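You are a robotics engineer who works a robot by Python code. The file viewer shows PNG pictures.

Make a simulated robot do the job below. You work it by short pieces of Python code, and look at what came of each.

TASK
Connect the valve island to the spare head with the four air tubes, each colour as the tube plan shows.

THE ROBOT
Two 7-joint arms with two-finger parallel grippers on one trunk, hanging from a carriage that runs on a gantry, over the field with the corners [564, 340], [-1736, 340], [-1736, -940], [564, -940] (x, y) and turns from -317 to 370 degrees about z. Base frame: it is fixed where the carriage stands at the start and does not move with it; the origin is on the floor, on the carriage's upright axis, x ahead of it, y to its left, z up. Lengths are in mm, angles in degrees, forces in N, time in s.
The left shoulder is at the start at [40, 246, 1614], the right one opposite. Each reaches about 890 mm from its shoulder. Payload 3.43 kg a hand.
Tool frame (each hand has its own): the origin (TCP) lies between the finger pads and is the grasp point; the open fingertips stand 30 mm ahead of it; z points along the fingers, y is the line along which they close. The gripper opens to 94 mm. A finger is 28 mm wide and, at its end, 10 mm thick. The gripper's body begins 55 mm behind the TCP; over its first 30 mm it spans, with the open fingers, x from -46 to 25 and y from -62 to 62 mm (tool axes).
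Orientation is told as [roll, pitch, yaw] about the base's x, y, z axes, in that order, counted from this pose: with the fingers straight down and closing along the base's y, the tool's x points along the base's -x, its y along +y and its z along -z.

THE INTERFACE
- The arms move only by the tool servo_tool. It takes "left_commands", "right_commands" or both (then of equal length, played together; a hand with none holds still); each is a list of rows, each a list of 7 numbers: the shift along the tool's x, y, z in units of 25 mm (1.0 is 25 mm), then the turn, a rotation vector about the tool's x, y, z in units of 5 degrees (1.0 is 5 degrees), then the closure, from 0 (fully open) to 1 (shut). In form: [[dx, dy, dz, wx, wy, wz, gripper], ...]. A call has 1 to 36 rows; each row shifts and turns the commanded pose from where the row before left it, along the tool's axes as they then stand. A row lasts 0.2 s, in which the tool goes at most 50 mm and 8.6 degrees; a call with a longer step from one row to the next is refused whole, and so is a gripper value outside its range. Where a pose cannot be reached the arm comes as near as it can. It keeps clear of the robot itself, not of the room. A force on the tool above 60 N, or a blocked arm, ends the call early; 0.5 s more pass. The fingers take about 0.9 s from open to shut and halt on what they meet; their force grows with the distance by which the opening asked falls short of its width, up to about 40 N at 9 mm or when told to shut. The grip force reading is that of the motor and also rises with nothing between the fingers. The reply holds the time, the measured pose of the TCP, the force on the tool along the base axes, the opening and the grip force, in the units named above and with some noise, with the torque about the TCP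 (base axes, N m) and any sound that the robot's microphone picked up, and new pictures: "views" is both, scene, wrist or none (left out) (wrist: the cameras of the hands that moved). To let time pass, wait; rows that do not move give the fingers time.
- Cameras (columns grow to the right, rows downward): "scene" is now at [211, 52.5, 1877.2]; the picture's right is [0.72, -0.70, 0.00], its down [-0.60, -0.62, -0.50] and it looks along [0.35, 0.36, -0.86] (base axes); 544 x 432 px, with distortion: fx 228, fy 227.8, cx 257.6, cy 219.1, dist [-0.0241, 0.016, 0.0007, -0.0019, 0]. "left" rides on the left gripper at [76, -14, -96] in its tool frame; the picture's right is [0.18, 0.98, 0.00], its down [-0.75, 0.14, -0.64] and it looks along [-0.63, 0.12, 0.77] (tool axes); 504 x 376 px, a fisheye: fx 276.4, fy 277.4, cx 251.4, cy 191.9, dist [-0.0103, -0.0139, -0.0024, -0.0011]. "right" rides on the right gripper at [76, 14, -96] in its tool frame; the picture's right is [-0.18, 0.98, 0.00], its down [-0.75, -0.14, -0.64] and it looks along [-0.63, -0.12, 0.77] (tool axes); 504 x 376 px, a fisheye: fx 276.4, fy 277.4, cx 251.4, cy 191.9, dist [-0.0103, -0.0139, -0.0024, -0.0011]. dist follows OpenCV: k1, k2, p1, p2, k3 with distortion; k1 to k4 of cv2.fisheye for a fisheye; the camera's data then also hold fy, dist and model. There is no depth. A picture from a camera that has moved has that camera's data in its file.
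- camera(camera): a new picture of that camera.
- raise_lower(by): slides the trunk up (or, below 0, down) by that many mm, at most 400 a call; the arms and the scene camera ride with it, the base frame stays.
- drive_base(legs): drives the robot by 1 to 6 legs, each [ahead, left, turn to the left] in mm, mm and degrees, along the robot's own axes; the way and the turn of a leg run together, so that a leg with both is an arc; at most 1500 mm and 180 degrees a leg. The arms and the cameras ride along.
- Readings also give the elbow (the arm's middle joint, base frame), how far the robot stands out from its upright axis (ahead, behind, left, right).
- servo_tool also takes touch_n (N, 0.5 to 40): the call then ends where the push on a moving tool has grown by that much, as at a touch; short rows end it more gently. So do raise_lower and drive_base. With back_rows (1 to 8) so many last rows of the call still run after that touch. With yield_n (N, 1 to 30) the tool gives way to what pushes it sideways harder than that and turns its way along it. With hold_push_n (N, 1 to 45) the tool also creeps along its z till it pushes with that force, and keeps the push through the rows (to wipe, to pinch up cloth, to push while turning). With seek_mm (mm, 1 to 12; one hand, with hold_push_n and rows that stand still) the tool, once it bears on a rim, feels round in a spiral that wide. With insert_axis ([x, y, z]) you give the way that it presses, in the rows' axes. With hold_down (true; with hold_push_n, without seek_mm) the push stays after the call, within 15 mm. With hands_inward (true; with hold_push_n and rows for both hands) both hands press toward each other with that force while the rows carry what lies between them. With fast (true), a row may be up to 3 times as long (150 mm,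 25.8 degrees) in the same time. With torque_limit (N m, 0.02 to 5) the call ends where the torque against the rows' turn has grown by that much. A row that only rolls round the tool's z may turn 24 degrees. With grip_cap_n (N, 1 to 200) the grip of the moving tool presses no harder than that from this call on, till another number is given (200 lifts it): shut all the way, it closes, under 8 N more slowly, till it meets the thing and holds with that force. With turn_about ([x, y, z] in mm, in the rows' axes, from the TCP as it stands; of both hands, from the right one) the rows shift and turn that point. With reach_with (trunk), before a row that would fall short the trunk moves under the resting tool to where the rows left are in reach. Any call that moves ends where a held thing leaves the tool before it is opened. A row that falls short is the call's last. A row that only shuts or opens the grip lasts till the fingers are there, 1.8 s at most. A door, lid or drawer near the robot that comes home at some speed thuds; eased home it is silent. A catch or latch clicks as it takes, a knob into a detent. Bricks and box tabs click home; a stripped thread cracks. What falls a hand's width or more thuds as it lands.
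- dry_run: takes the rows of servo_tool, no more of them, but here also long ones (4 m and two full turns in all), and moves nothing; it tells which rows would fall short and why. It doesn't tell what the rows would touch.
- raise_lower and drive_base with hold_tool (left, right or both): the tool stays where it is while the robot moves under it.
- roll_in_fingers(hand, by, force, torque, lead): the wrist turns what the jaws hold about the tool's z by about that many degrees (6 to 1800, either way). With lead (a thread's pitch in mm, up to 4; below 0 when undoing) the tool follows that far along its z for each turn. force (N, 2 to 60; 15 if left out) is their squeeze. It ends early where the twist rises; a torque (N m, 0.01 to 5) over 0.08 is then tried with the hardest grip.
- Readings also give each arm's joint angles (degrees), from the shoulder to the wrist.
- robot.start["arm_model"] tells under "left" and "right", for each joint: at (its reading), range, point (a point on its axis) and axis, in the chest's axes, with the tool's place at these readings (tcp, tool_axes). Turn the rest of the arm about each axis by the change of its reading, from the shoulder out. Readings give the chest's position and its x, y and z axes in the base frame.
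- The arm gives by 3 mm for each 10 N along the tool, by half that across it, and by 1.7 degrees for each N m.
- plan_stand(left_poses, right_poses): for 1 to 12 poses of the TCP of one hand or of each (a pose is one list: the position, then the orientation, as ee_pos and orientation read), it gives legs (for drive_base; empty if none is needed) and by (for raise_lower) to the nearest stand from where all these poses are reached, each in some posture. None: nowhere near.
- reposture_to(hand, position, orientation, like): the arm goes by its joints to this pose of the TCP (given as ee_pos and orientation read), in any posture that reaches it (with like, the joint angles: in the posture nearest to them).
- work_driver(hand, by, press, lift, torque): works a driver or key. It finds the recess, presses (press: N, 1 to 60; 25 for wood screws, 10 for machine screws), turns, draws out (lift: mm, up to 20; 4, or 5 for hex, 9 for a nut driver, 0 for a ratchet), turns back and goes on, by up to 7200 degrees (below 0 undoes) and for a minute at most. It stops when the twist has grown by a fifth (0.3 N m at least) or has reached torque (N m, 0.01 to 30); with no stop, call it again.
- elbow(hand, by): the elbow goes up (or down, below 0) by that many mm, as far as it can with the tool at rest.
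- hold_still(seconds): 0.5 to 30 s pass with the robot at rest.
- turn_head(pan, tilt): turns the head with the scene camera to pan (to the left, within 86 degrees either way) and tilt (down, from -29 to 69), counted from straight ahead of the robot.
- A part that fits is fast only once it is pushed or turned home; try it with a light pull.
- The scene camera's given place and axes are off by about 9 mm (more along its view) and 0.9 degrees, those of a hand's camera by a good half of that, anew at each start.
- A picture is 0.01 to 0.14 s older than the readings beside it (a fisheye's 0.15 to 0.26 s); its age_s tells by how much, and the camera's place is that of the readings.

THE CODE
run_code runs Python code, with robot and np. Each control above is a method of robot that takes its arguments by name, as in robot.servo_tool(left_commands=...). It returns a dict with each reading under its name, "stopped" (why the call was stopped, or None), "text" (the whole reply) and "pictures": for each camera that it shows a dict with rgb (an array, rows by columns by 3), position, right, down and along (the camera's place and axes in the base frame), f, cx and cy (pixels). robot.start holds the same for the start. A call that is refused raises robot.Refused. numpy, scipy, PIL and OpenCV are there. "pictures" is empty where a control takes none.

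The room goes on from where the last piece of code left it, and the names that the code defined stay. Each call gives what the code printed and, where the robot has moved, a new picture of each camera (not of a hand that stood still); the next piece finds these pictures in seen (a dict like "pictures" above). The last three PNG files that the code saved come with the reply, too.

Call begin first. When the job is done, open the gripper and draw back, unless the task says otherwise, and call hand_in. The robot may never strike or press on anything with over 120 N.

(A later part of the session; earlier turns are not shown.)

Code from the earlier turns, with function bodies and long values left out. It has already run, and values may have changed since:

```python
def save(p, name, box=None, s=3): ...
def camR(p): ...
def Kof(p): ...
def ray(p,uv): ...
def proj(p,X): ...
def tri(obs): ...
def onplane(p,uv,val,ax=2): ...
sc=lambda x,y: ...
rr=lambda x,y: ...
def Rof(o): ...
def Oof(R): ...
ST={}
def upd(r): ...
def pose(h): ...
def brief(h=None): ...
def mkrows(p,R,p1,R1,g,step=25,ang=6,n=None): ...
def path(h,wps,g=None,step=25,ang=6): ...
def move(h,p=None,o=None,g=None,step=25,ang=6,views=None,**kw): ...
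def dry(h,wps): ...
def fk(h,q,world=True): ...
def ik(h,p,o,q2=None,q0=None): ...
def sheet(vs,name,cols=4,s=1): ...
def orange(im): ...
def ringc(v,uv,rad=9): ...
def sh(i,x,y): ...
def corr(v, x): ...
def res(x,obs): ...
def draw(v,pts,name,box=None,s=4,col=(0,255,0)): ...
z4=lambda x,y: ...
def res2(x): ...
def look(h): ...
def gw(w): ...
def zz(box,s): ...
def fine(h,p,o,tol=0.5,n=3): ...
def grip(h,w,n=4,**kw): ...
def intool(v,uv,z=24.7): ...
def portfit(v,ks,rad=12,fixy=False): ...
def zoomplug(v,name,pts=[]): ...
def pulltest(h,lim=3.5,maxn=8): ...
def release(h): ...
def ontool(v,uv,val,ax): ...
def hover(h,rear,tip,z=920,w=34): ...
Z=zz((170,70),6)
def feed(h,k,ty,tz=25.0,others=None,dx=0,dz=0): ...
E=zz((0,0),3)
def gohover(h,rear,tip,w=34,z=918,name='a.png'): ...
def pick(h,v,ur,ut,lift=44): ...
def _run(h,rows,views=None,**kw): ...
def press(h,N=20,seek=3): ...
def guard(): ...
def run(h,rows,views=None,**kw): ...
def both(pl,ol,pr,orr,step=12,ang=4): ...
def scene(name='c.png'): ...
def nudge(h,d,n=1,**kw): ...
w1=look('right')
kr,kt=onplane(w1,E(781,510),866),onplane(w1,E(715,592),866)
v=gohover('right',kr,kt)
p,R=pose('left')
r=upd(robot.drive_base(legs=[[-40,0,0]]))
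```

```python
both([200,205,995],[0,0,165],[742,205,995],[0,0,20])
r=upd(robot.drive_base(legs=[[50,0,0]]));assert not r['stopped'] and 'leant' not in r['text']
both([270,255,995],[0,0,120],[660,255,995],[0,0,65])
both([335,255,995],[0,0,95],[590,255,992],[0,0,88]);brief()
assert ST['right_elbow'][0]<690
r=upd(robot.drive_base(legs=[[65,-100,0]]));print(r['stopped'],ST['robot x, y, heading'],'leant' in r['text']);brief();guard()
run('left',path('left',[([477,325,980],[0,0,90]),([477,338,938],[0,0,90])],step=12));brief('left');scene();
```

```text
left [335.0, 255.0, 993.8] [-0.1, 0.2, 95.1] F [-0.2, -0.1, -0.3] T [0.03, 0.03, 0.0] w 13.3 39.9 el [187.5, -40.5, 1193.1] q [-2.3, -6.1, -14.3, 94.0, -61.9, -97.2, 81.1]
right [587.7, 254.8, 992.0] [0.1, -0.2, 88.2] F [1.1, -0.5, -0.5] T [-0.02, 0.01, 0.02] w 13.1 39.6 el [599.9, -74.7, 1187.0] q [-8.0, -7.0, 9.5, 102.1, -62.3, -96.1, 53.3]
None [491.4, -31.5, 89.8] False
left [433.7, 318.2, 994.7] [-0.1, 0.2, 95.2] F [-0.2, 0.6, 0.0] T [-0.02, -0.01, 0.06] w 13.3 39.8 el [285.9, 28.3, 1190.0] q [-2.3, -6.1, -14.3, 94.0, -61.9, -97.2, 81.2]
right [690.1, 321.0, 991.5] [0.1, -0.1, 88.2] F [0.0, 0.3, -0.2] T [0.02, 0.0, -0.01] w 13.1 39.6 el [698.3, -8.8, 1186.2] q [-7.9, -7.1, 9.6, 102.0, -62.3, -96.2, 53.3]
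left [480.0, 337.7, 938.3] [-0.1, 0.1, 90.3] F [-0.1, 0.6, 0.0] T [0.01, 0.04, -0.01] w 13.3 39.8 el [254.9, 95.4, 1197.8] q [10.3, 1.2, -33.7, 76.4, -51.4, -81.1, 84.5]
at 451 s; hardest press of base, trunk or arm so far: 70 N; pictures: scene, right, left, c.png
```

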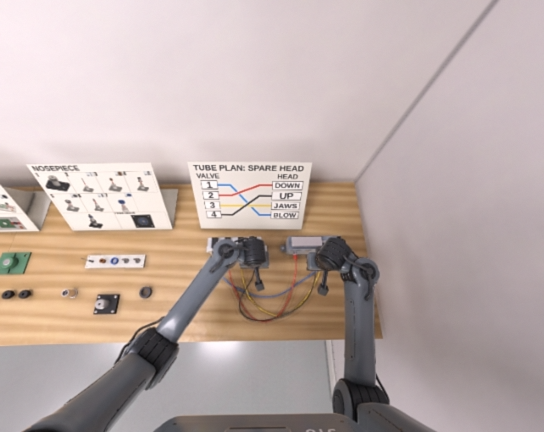

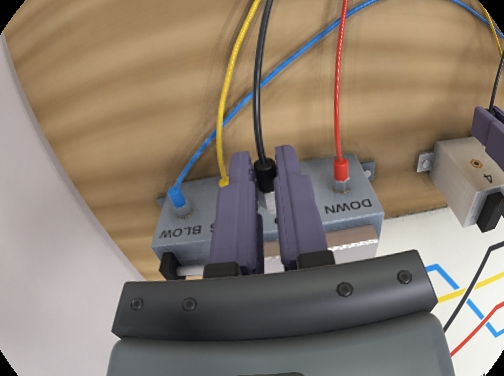

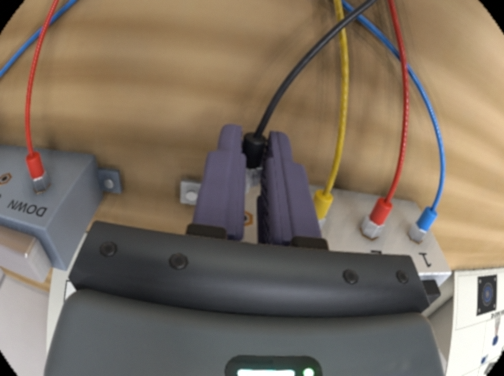

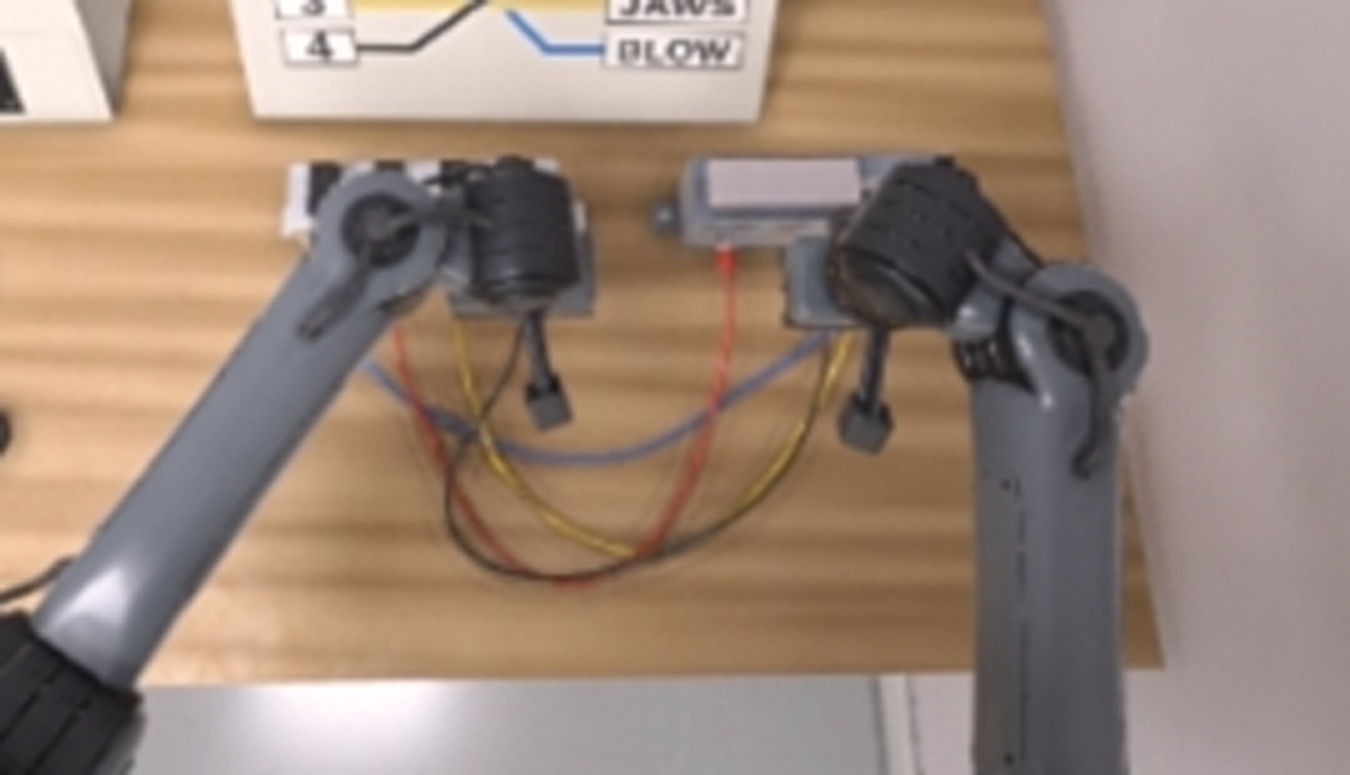

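```python
r=upd(robot.elbow(hand='left',by=14));print(r['stopped'],'leant' in r['text']);brief('left')
v=feed('left','4',0.2,tz=24.5)
```

```text
None False
left [479.8, 337.2, 938.4] [-0.2, 0.1, 90.3] F [0.1, -0.4, -0.8] T [0.05, -0.03, -0.04] w 13.3 40.1 el [241.4, 130.7, 1210.2] q [17.1, 3.7, -40.7, 72.6, -65.6, -74.4, 103.9]
left [474.5, 356.3, 931.9] [0.1, -0.1, 89.9] F [0.6, 0.0, -0.3] T [-0.04, -0.02, -0.02] w 13.3 39.5 el [242.1, 146.4, 1215.6] q [19.9, 4.0, -42.2, 68.9, -62.4, -71.9, 100.9]
  >> stopped in row 11 (left hand): the force on the tool changed by as much as was asked; the commanded pose now lies on the row's line, as far along as the tool got
left [476.1, 367.6, 932.5] [-0.2, -0.1, 89.7] F [3.2, 0.0, -0.1] T [-0.02, -0.07, -0.09] w 13.3 39.8 el [244.5, 154.9, 1221.2] q [21.3, 3.5, -42.0, 66.9, -61.8, -71.1, 99.5]
at 457 s; hardest press of base, trunk or arm so far: 70 N; pictures: scene, left, a.png
```

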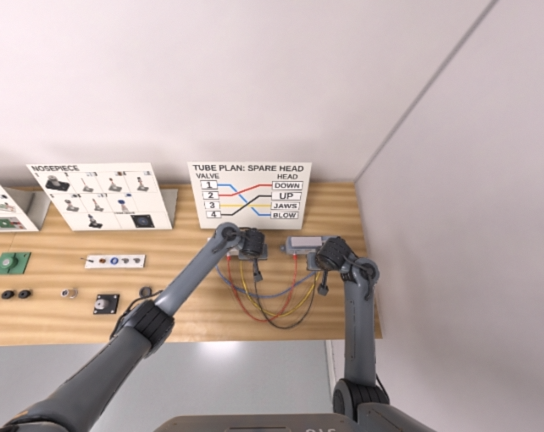

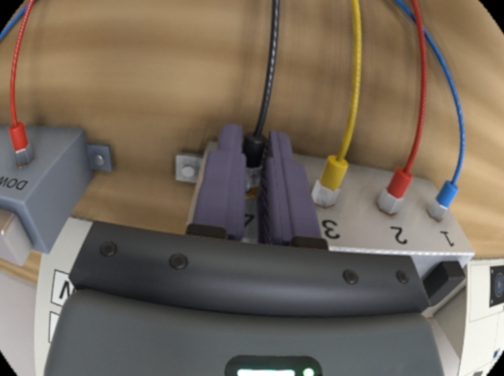

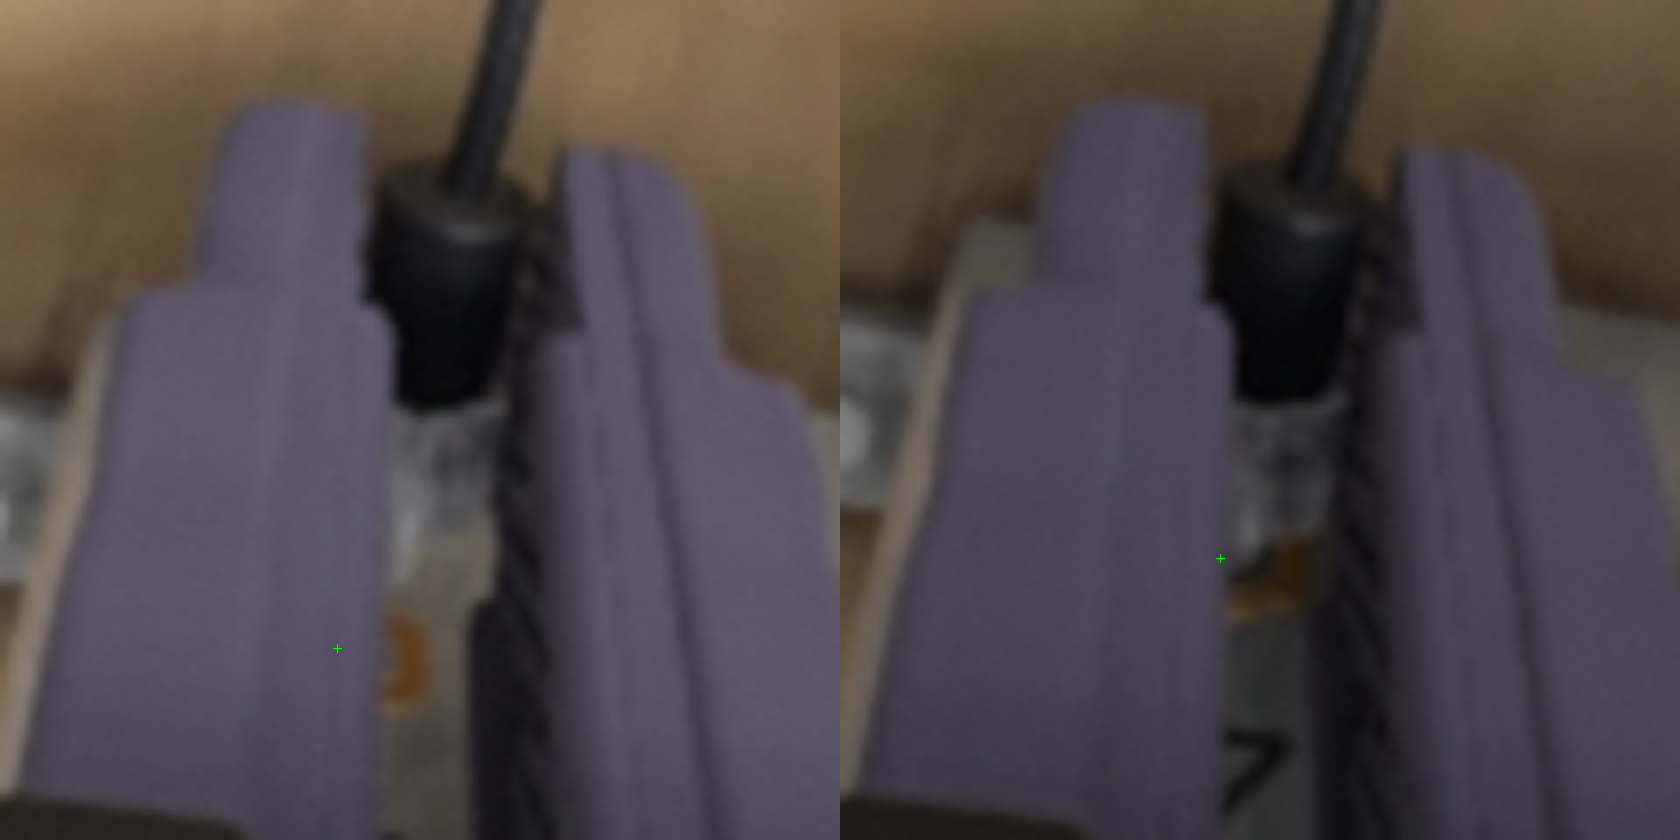

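```python
nudge('left',[1.0,0,0])
r=nudge('left',[0,14,0],n=14,touch_n=18)
v=look('left');zoomplug(v,'b.png');
```

```text
left [476.1, 367.6, 932.5] [-0.1, -0.1, 89.7] F [2.0, 0.3, -1.1] T [0.03, -0.08, -0.08] w 13.3 40.5 el [247.2, 154.3, 1220.9] q [21.3, 3.4, -42.0, 66.9, -61.7, -71.2, 99.5]
  >> heard: snap
  >> stopped in row 14 (left hand): the force on the tool changed by as much as was asked; the commanded pose now lies on the row's line, as far along as the tool got
left [474.9, 373.5, 932.5] [0.2, 0.5, 89.5] F [0.9, -6.2, 3.0] T [-0.15, 0.01, 0.01] w 13.3 40.2 el [249.6, 163.1, 1223.2] q [22.4, 2.4, -41.2, 64.6, -62.0, -71.3, 98.6]
at 462 s; hardest press of base, trunk or arm so far: 70 N; pictures: scene, left, b.png
```

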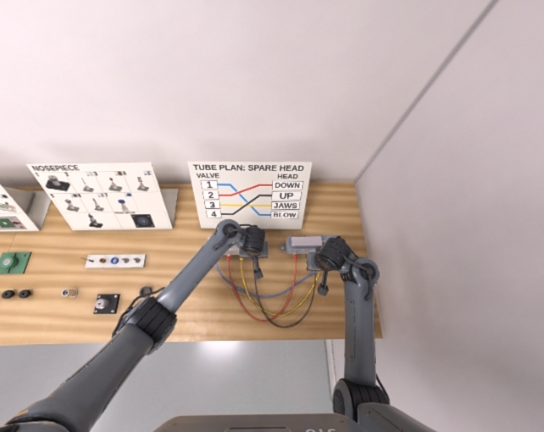

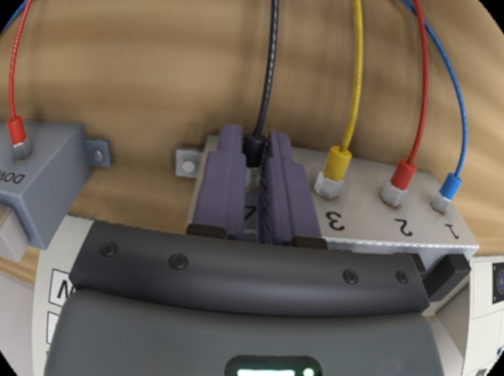

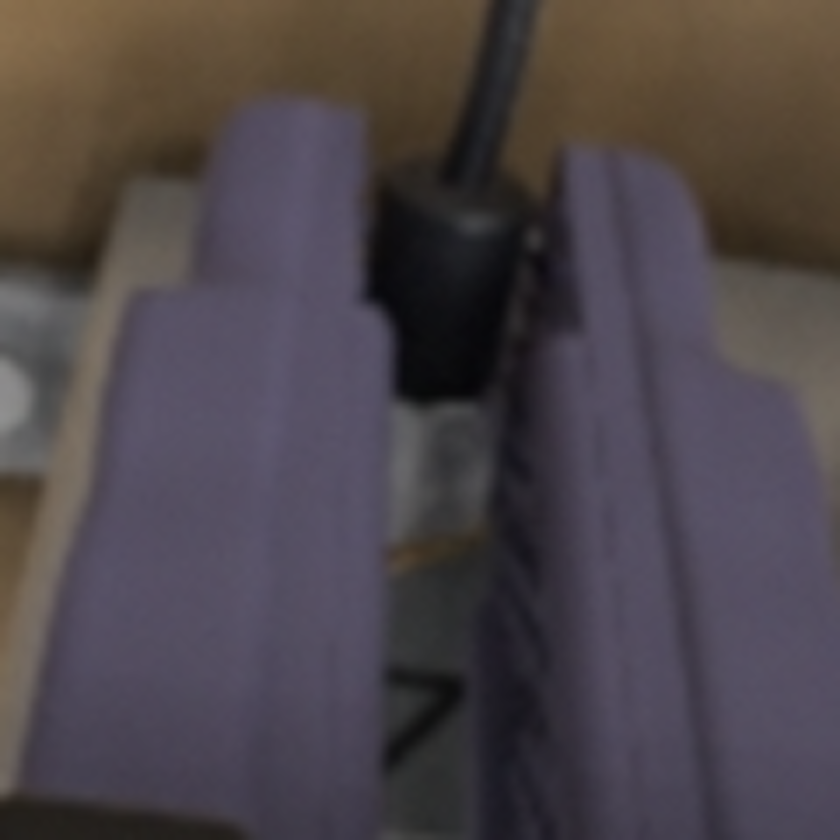

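```python
assert pulltest('left')
release('left');move('left',[390,300,995],[0,0,90]);brief('left')
r=upd(robot.drive_base(legs=[[0,85,0]]));print(r['stopped'],ST['robot x, y, heading'],'leant' in r['text']);brief()
run('right',path('right',[([680,325,980],[0,0,90]),([680,335,938],[0,0,90])],step=12));brief('right')
v=feed('right','U',0.8,tz=24.6)
```

```text
pull 1 [474.9, 373.5, 932.5] [0.2, 0.4, 89.5] [0.0, -4.0, 1.3]
  pull 2 [474.9, 373.4, 932.5] [0.2, 0.3, 89.6] [1.4, -2.8, 0.4]
  pull 3 [475.0, 373.4, 932.5] [0.3, 0.2, 89.7] [-2.8, -0.6, 0.3]
  pull 4 [475.1, 373.3, 932.4] [0.3, 0.1, 89.7] [-3.2, 0.2, 2.3]
  pull 5 [475.1, 373.2, 932.4] [0.2, 0.0, 89.7] [-3.5, 2.8, 1.2]
  pull 6 [475.0, 373.1, 932.3] [0.2, -0.2, 89.6] [-0.7, 6.2, -1.4]
left [389.9, 299.4, 993.8] [-0.1, 0.2, 90.2] F [-0.4, -0.4, -0.8] T [0.0, -0.01, 0.0] w 30.4 0.2 el [285.8, -9.5, 1190.0] q [-8.0, -6.3, -6.7, 100.4, -65.1, -97.7, 70.9]
None [404.4, -32.0, 89.7] False
left [305.0, 297.4, 994.2] [0.0, 0.3, 90.3] F [-0.7, 0.4, 0.2] T [0.0, -0.03, 0.0] w 30.4 0.1 el [202.7, -9.7, 1190.4] q [-8.0, -6.3, -6.7, 100.4, -65.1, -97.8, 71.0]
right [605.0, 320.7, 990.7] [0.1, -0.3, 88.4] F [-0.1, -0.1, -0.3] T [0.03, -0.02, -0.04] w 13.2 40.5 el [616.4, -7.5, 1189.8] q [-7.9, -7.0, 9.6, 102.0, -62.3, -96.1, 53.3]
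right [679.7, 334.4, 939.1] [0.1, 0.0, 89.8] F [-0.1, 0.1, 0.4] T [0.0, 0.04, -0.03] w 13.2 39.7 el [686.2, 8.5, 1192.4] q [-5.6, 5.0, 9.6, 90.8, -56.8, -82.9, 47.7]
right [680.1, 354.4, 931.9] [-0.1, 0.0, 90.3] F [-0.2, 0.8, -0.3] T [0.05, -0.02, 0.02] w 13.2 39.9 el [698.8, 25.8, 1190.5] q [-2.1, 6.9, 7.0, 86.1, -54.4, -81.2, 47.0]
  >> stopped in row 9 (right hand): the force on the tool changed by as much as was asked; the commanded pose now lies on the row's line, as far along as the tool got
right [680.6, 363.2, 932.1] [-0.1, 0.1, 90.3] F [-1.0, -2.6, 1.1] T [-0.06, -0.03, -0.02] w 13.1 40.6 el [698.7, 37.3, 1190.4] q [-0.5, 7.5, 6.4, 84.4, -55.6, -80.9, 48.6]
at 482 s; hardest press of base, trunk or arm so far: 70 N; pictures: scene, right, left, a.png
```

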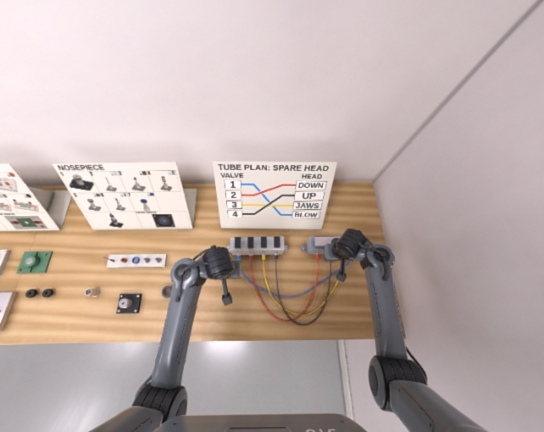

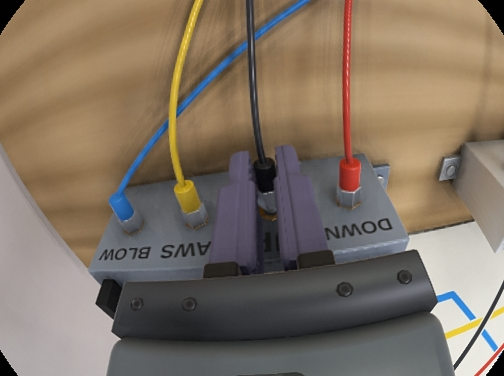

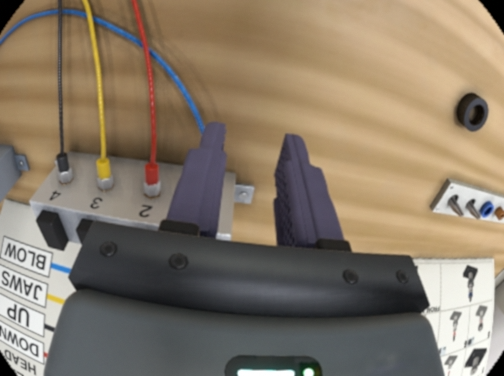

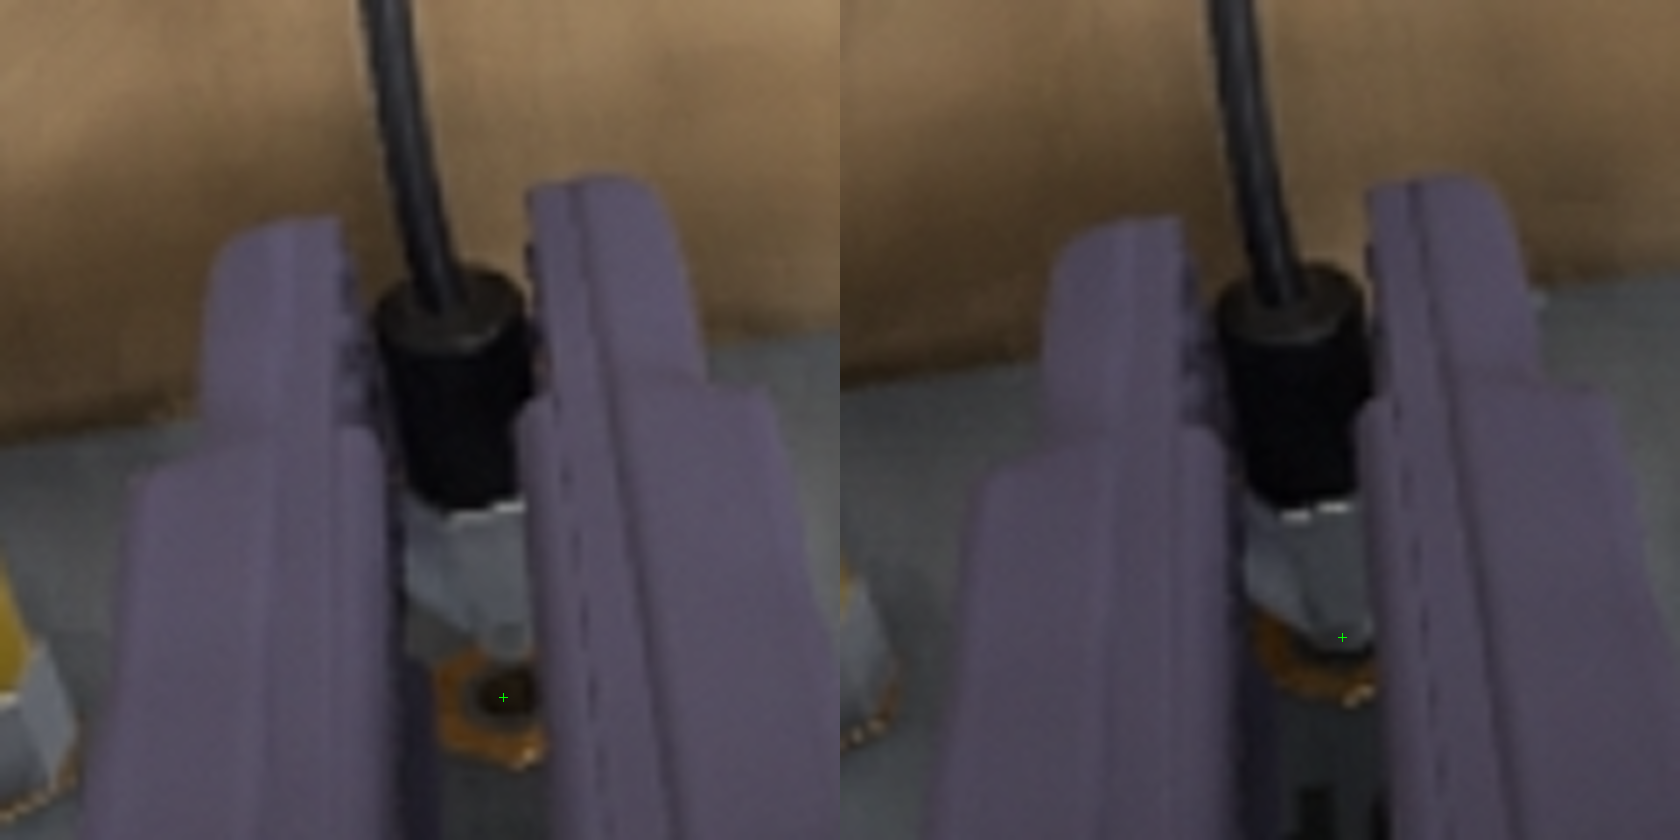

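```python
ok=press('right')
if ok: print(pulltest('right'))
```

```text
>> the right tool went since the first touch: [0.1, 9.8, 1.1]
  >> heard: snap
  >> stopped in row 10 (right hand): it sank and bears again, or is held from two sides; the commanded pose is now the measured one
right [680.5, 372.3, 934.4] [0.4, 5.3, 89.9] F [-0.5, -6.7, 1.3] T [0.08, 0.08, -0.03] w 13.5 40.3 el [681.2, 65.6, 1193.1] q [4.7, 3.6, 11.3, 78.2, -58.1, -87.7, 46.3]
  pull 1 [680.5, 372.3, 934.4] [0.4, 5.3, 89.9] [-0.3, -3.8, -2.1]
  pull 2 [680.5, 372.3, 934.4] [0.4, 5.3, 89.9] [-0.8, -4.1, -0.7]
  pull 3 [680.5, 372.3, 934.4] [0.4, 5.3, 89.9] [-0.7, -0.9, -0.5]
  pull 4 [680.5, 372.2, 934.4] [0.4, 5.2, 89.9] [0.6, 2.8, -1.6]
  pull 5 [680.5, 372.2, 934.4] [0.5, 5.1, 89.9] [0.6, 5.8, -5.6]
True
at 492 s; hardest press of base, trunk or arm so far: 70 N; pictures: scene, right, b.png
```

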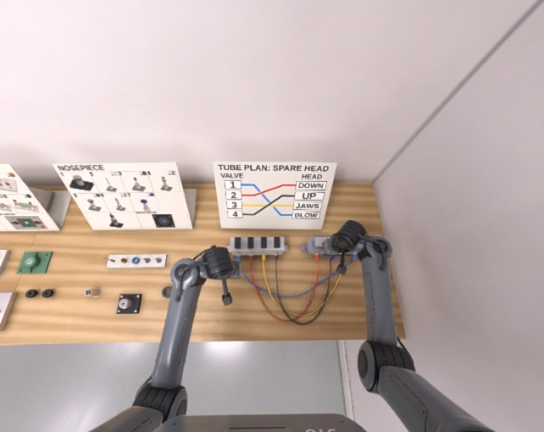

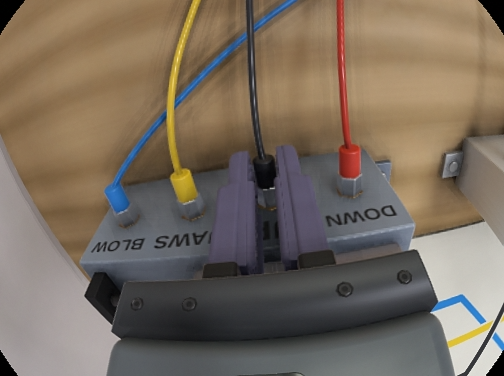

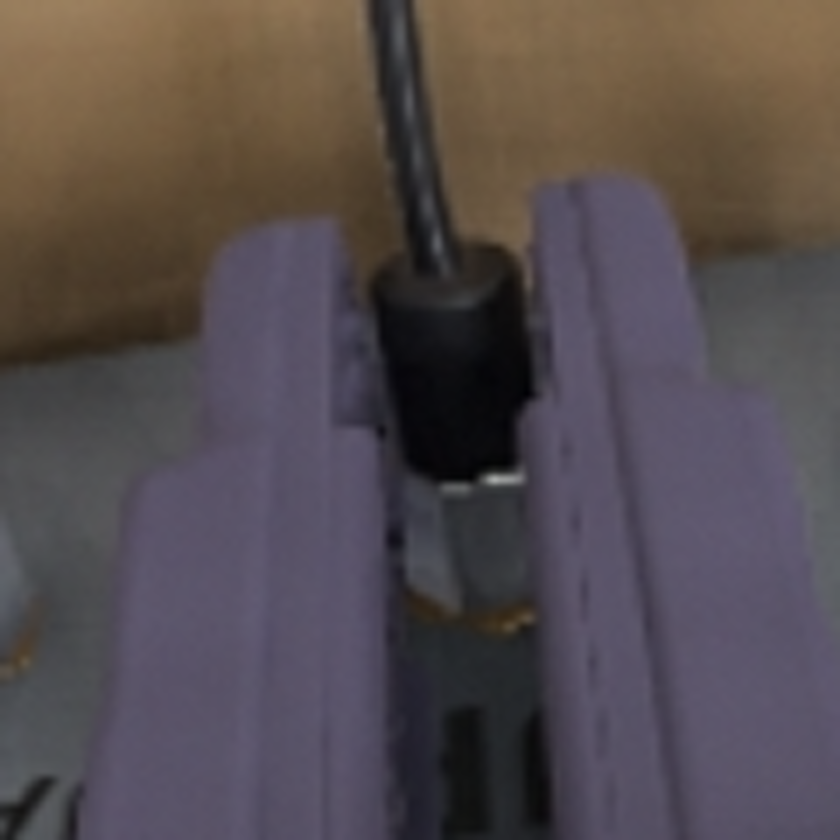

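```python
release('right')
r=upd(robot.raise_lower(by=25));assert not r['stopped']
move('right',[700,362,1012],[0,0,90],g=0);w=look('right');draw(w,[],'a.png',(130,90,420,280),5)
move('left',[405,350,1025],[0,0,90],g=0);v=look('left');draw(v,[],'b.png',(100,80,390,270),5);brief()
```

```text
left [405.1, 348.5, 1025.7] [0.3, -0.1, 90.1] F [0.0, -0.7, -0.4] T [0.0, 0.0, 0.0] w 93.6 0.1 el [222.5, 68.5, 1222.3] q [5.9, -7.9, -22.0, 85.2, -55.9, -96.5, 78.8]
right [698.8, 362.3, 1011.6] [0.0, 0.4, 90.1] F [-0.6, -0.2, 0.5] T [0.0, -0.01, 0.03] w 93.8 0.1 el [631.3, 46.6, 1214.6] q [1.5, -5.8, 24.9, 93.6, -65.0, -96.7, 40.1]
at 500 s; hardest press of base, trunk or arm so far: 70 N; pictures: scene, right, left, a.png, b.png
```

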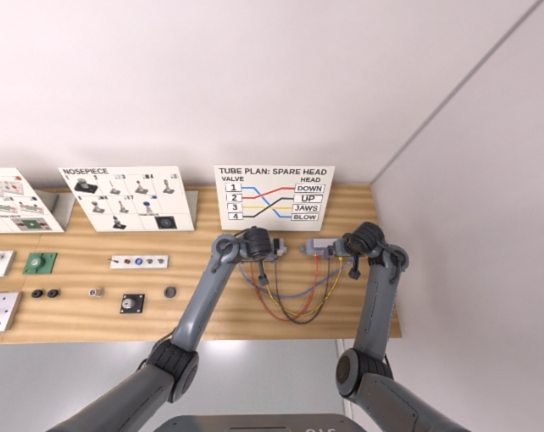

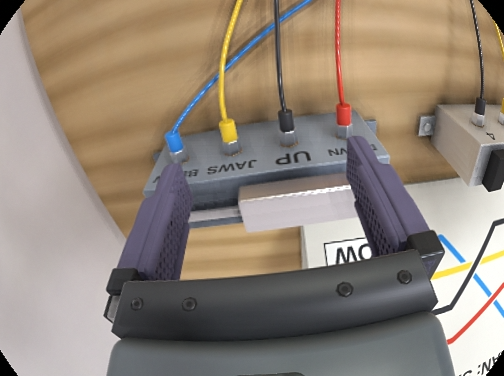

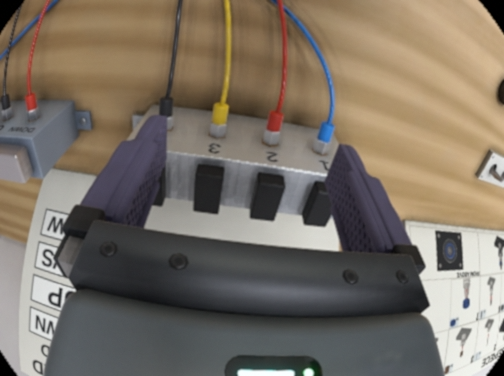

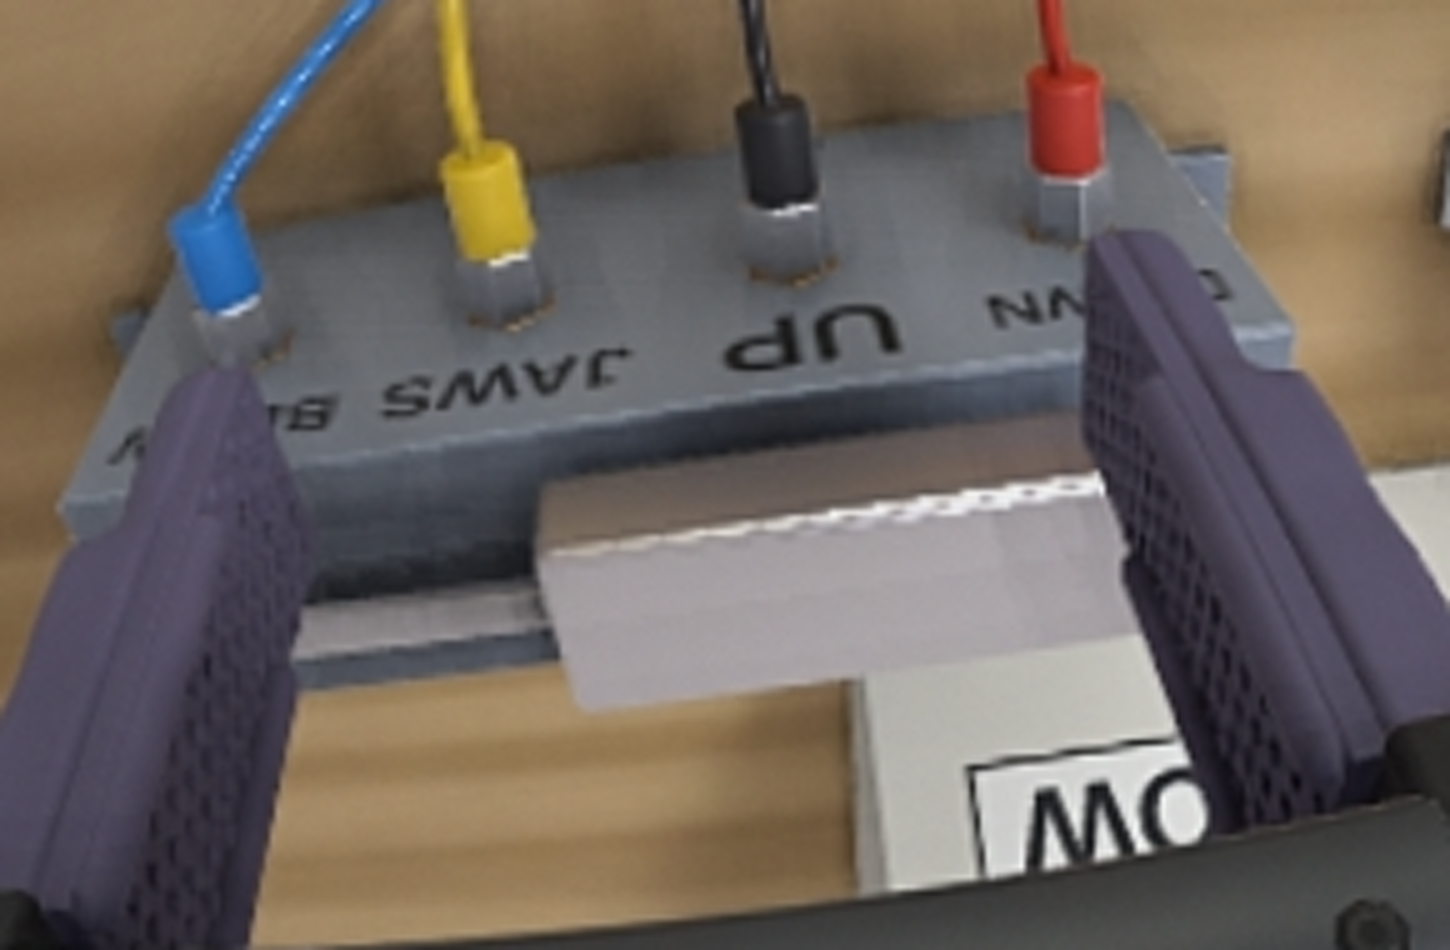

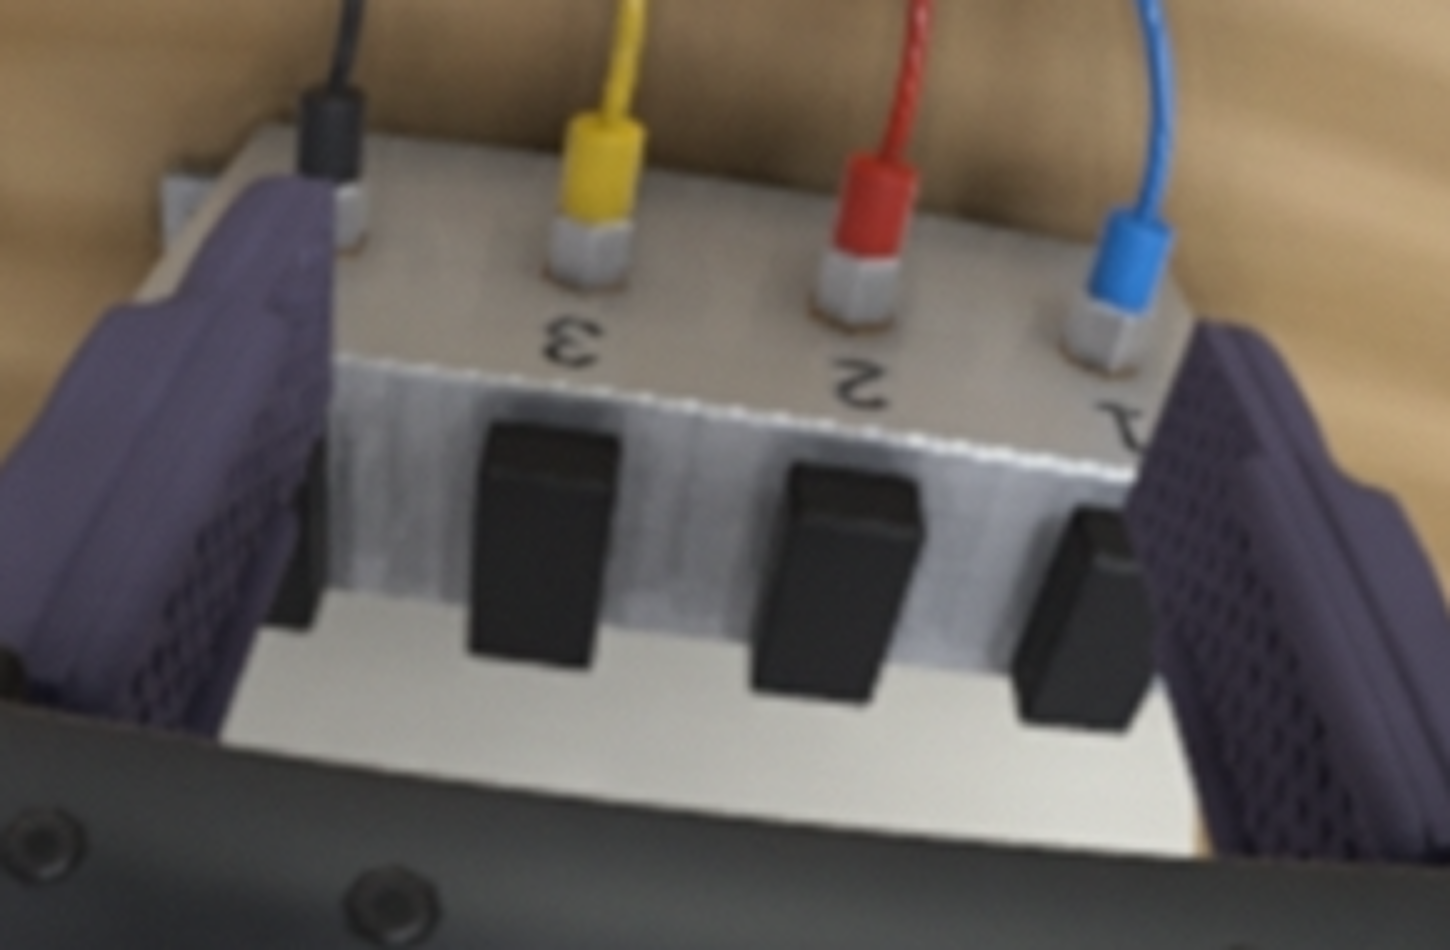

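```python
move('left',[230,310,1022],[0,0,90])
r=upd(robot.raise_lower(by=55));assert not r['stopped']
r=upd(robot.drive_base(legs=[[-260,30,0]]));print(r['stopped'],'leant' in r['text'])
r=upd(robot.turn_head(pan=-12,tilt=58))
r=upd(robot.hold_still(seconds=5));print(r.get('heard'));brief()
sv=robot.camera(camera='scene')['pictures']['scene'];save(sv,'a.png',(60,150,400,340),4)
```

```text
None False
None
left [199.9, 55.9, 1075.5] [-0.4, -0.2, 89.9] F [-0.4, 0.3, 0.7] T [0.0, 0.01, 0.01] w 93.6 0.1 el [175.0, -269.5, 1268.4] q [-8.8, -8.2, 7.1, 103.0, -64.9, -97.2, 56.1]
right [666.6, 107.8, 1067.4] [0.0, 0.4, 90.2] F [-0.4, -0.1, -0.1] T [0.0, 0.01, 0.0] w 93.8 0.1 el [600.1, -210.1, 1270.2] q [1.3, -5.1, 24.1, 93.1, -64.6, -95.9, 40.6]
at 512 s; hardest press of base, trunk or arm so far: 70 N; pictures: scene, right, left, a.png
```

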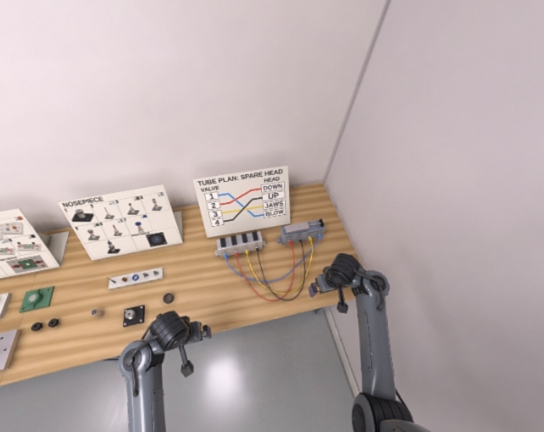

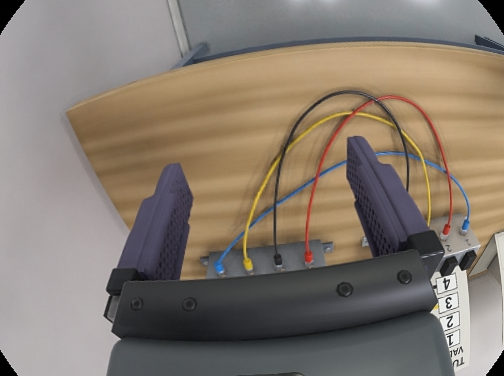

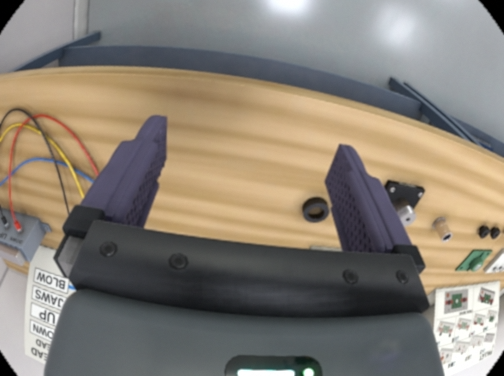

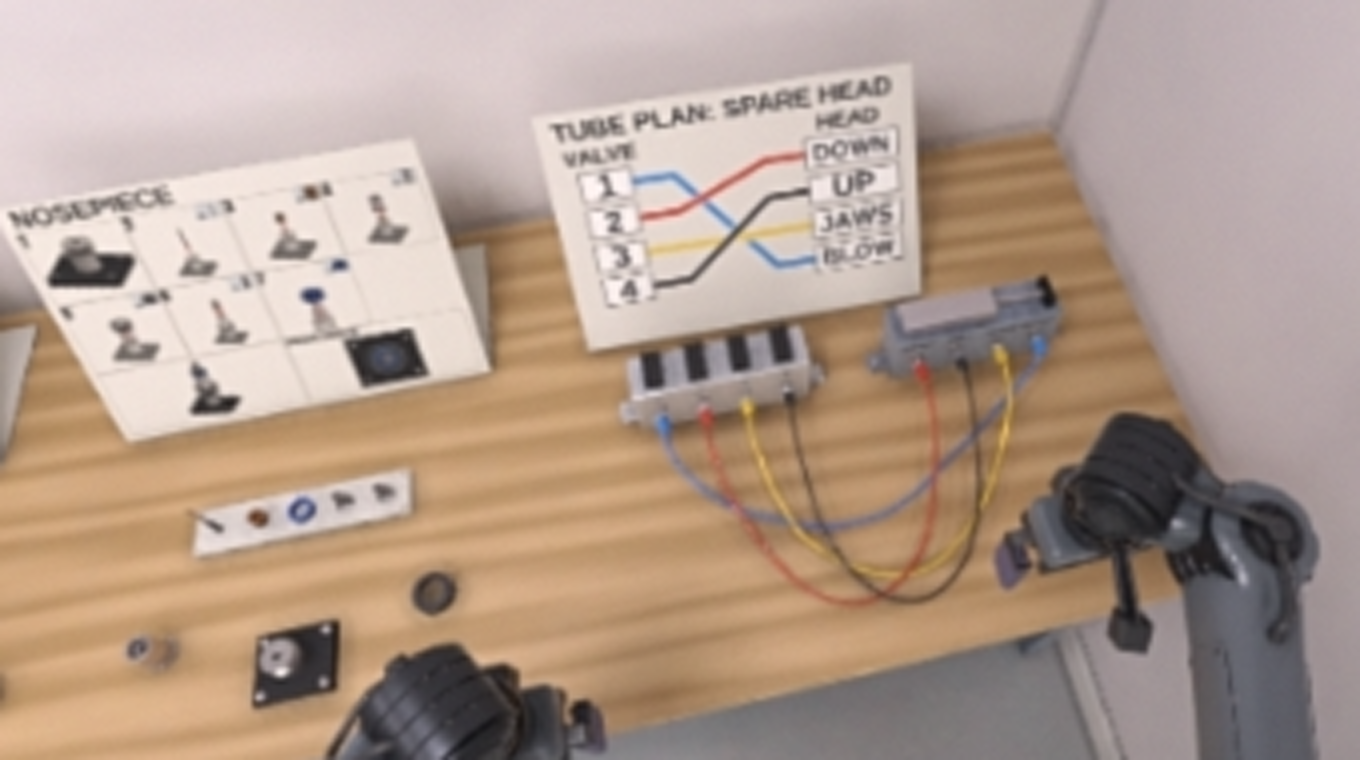

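Request:
hand_in()

```text
Handed in.
```

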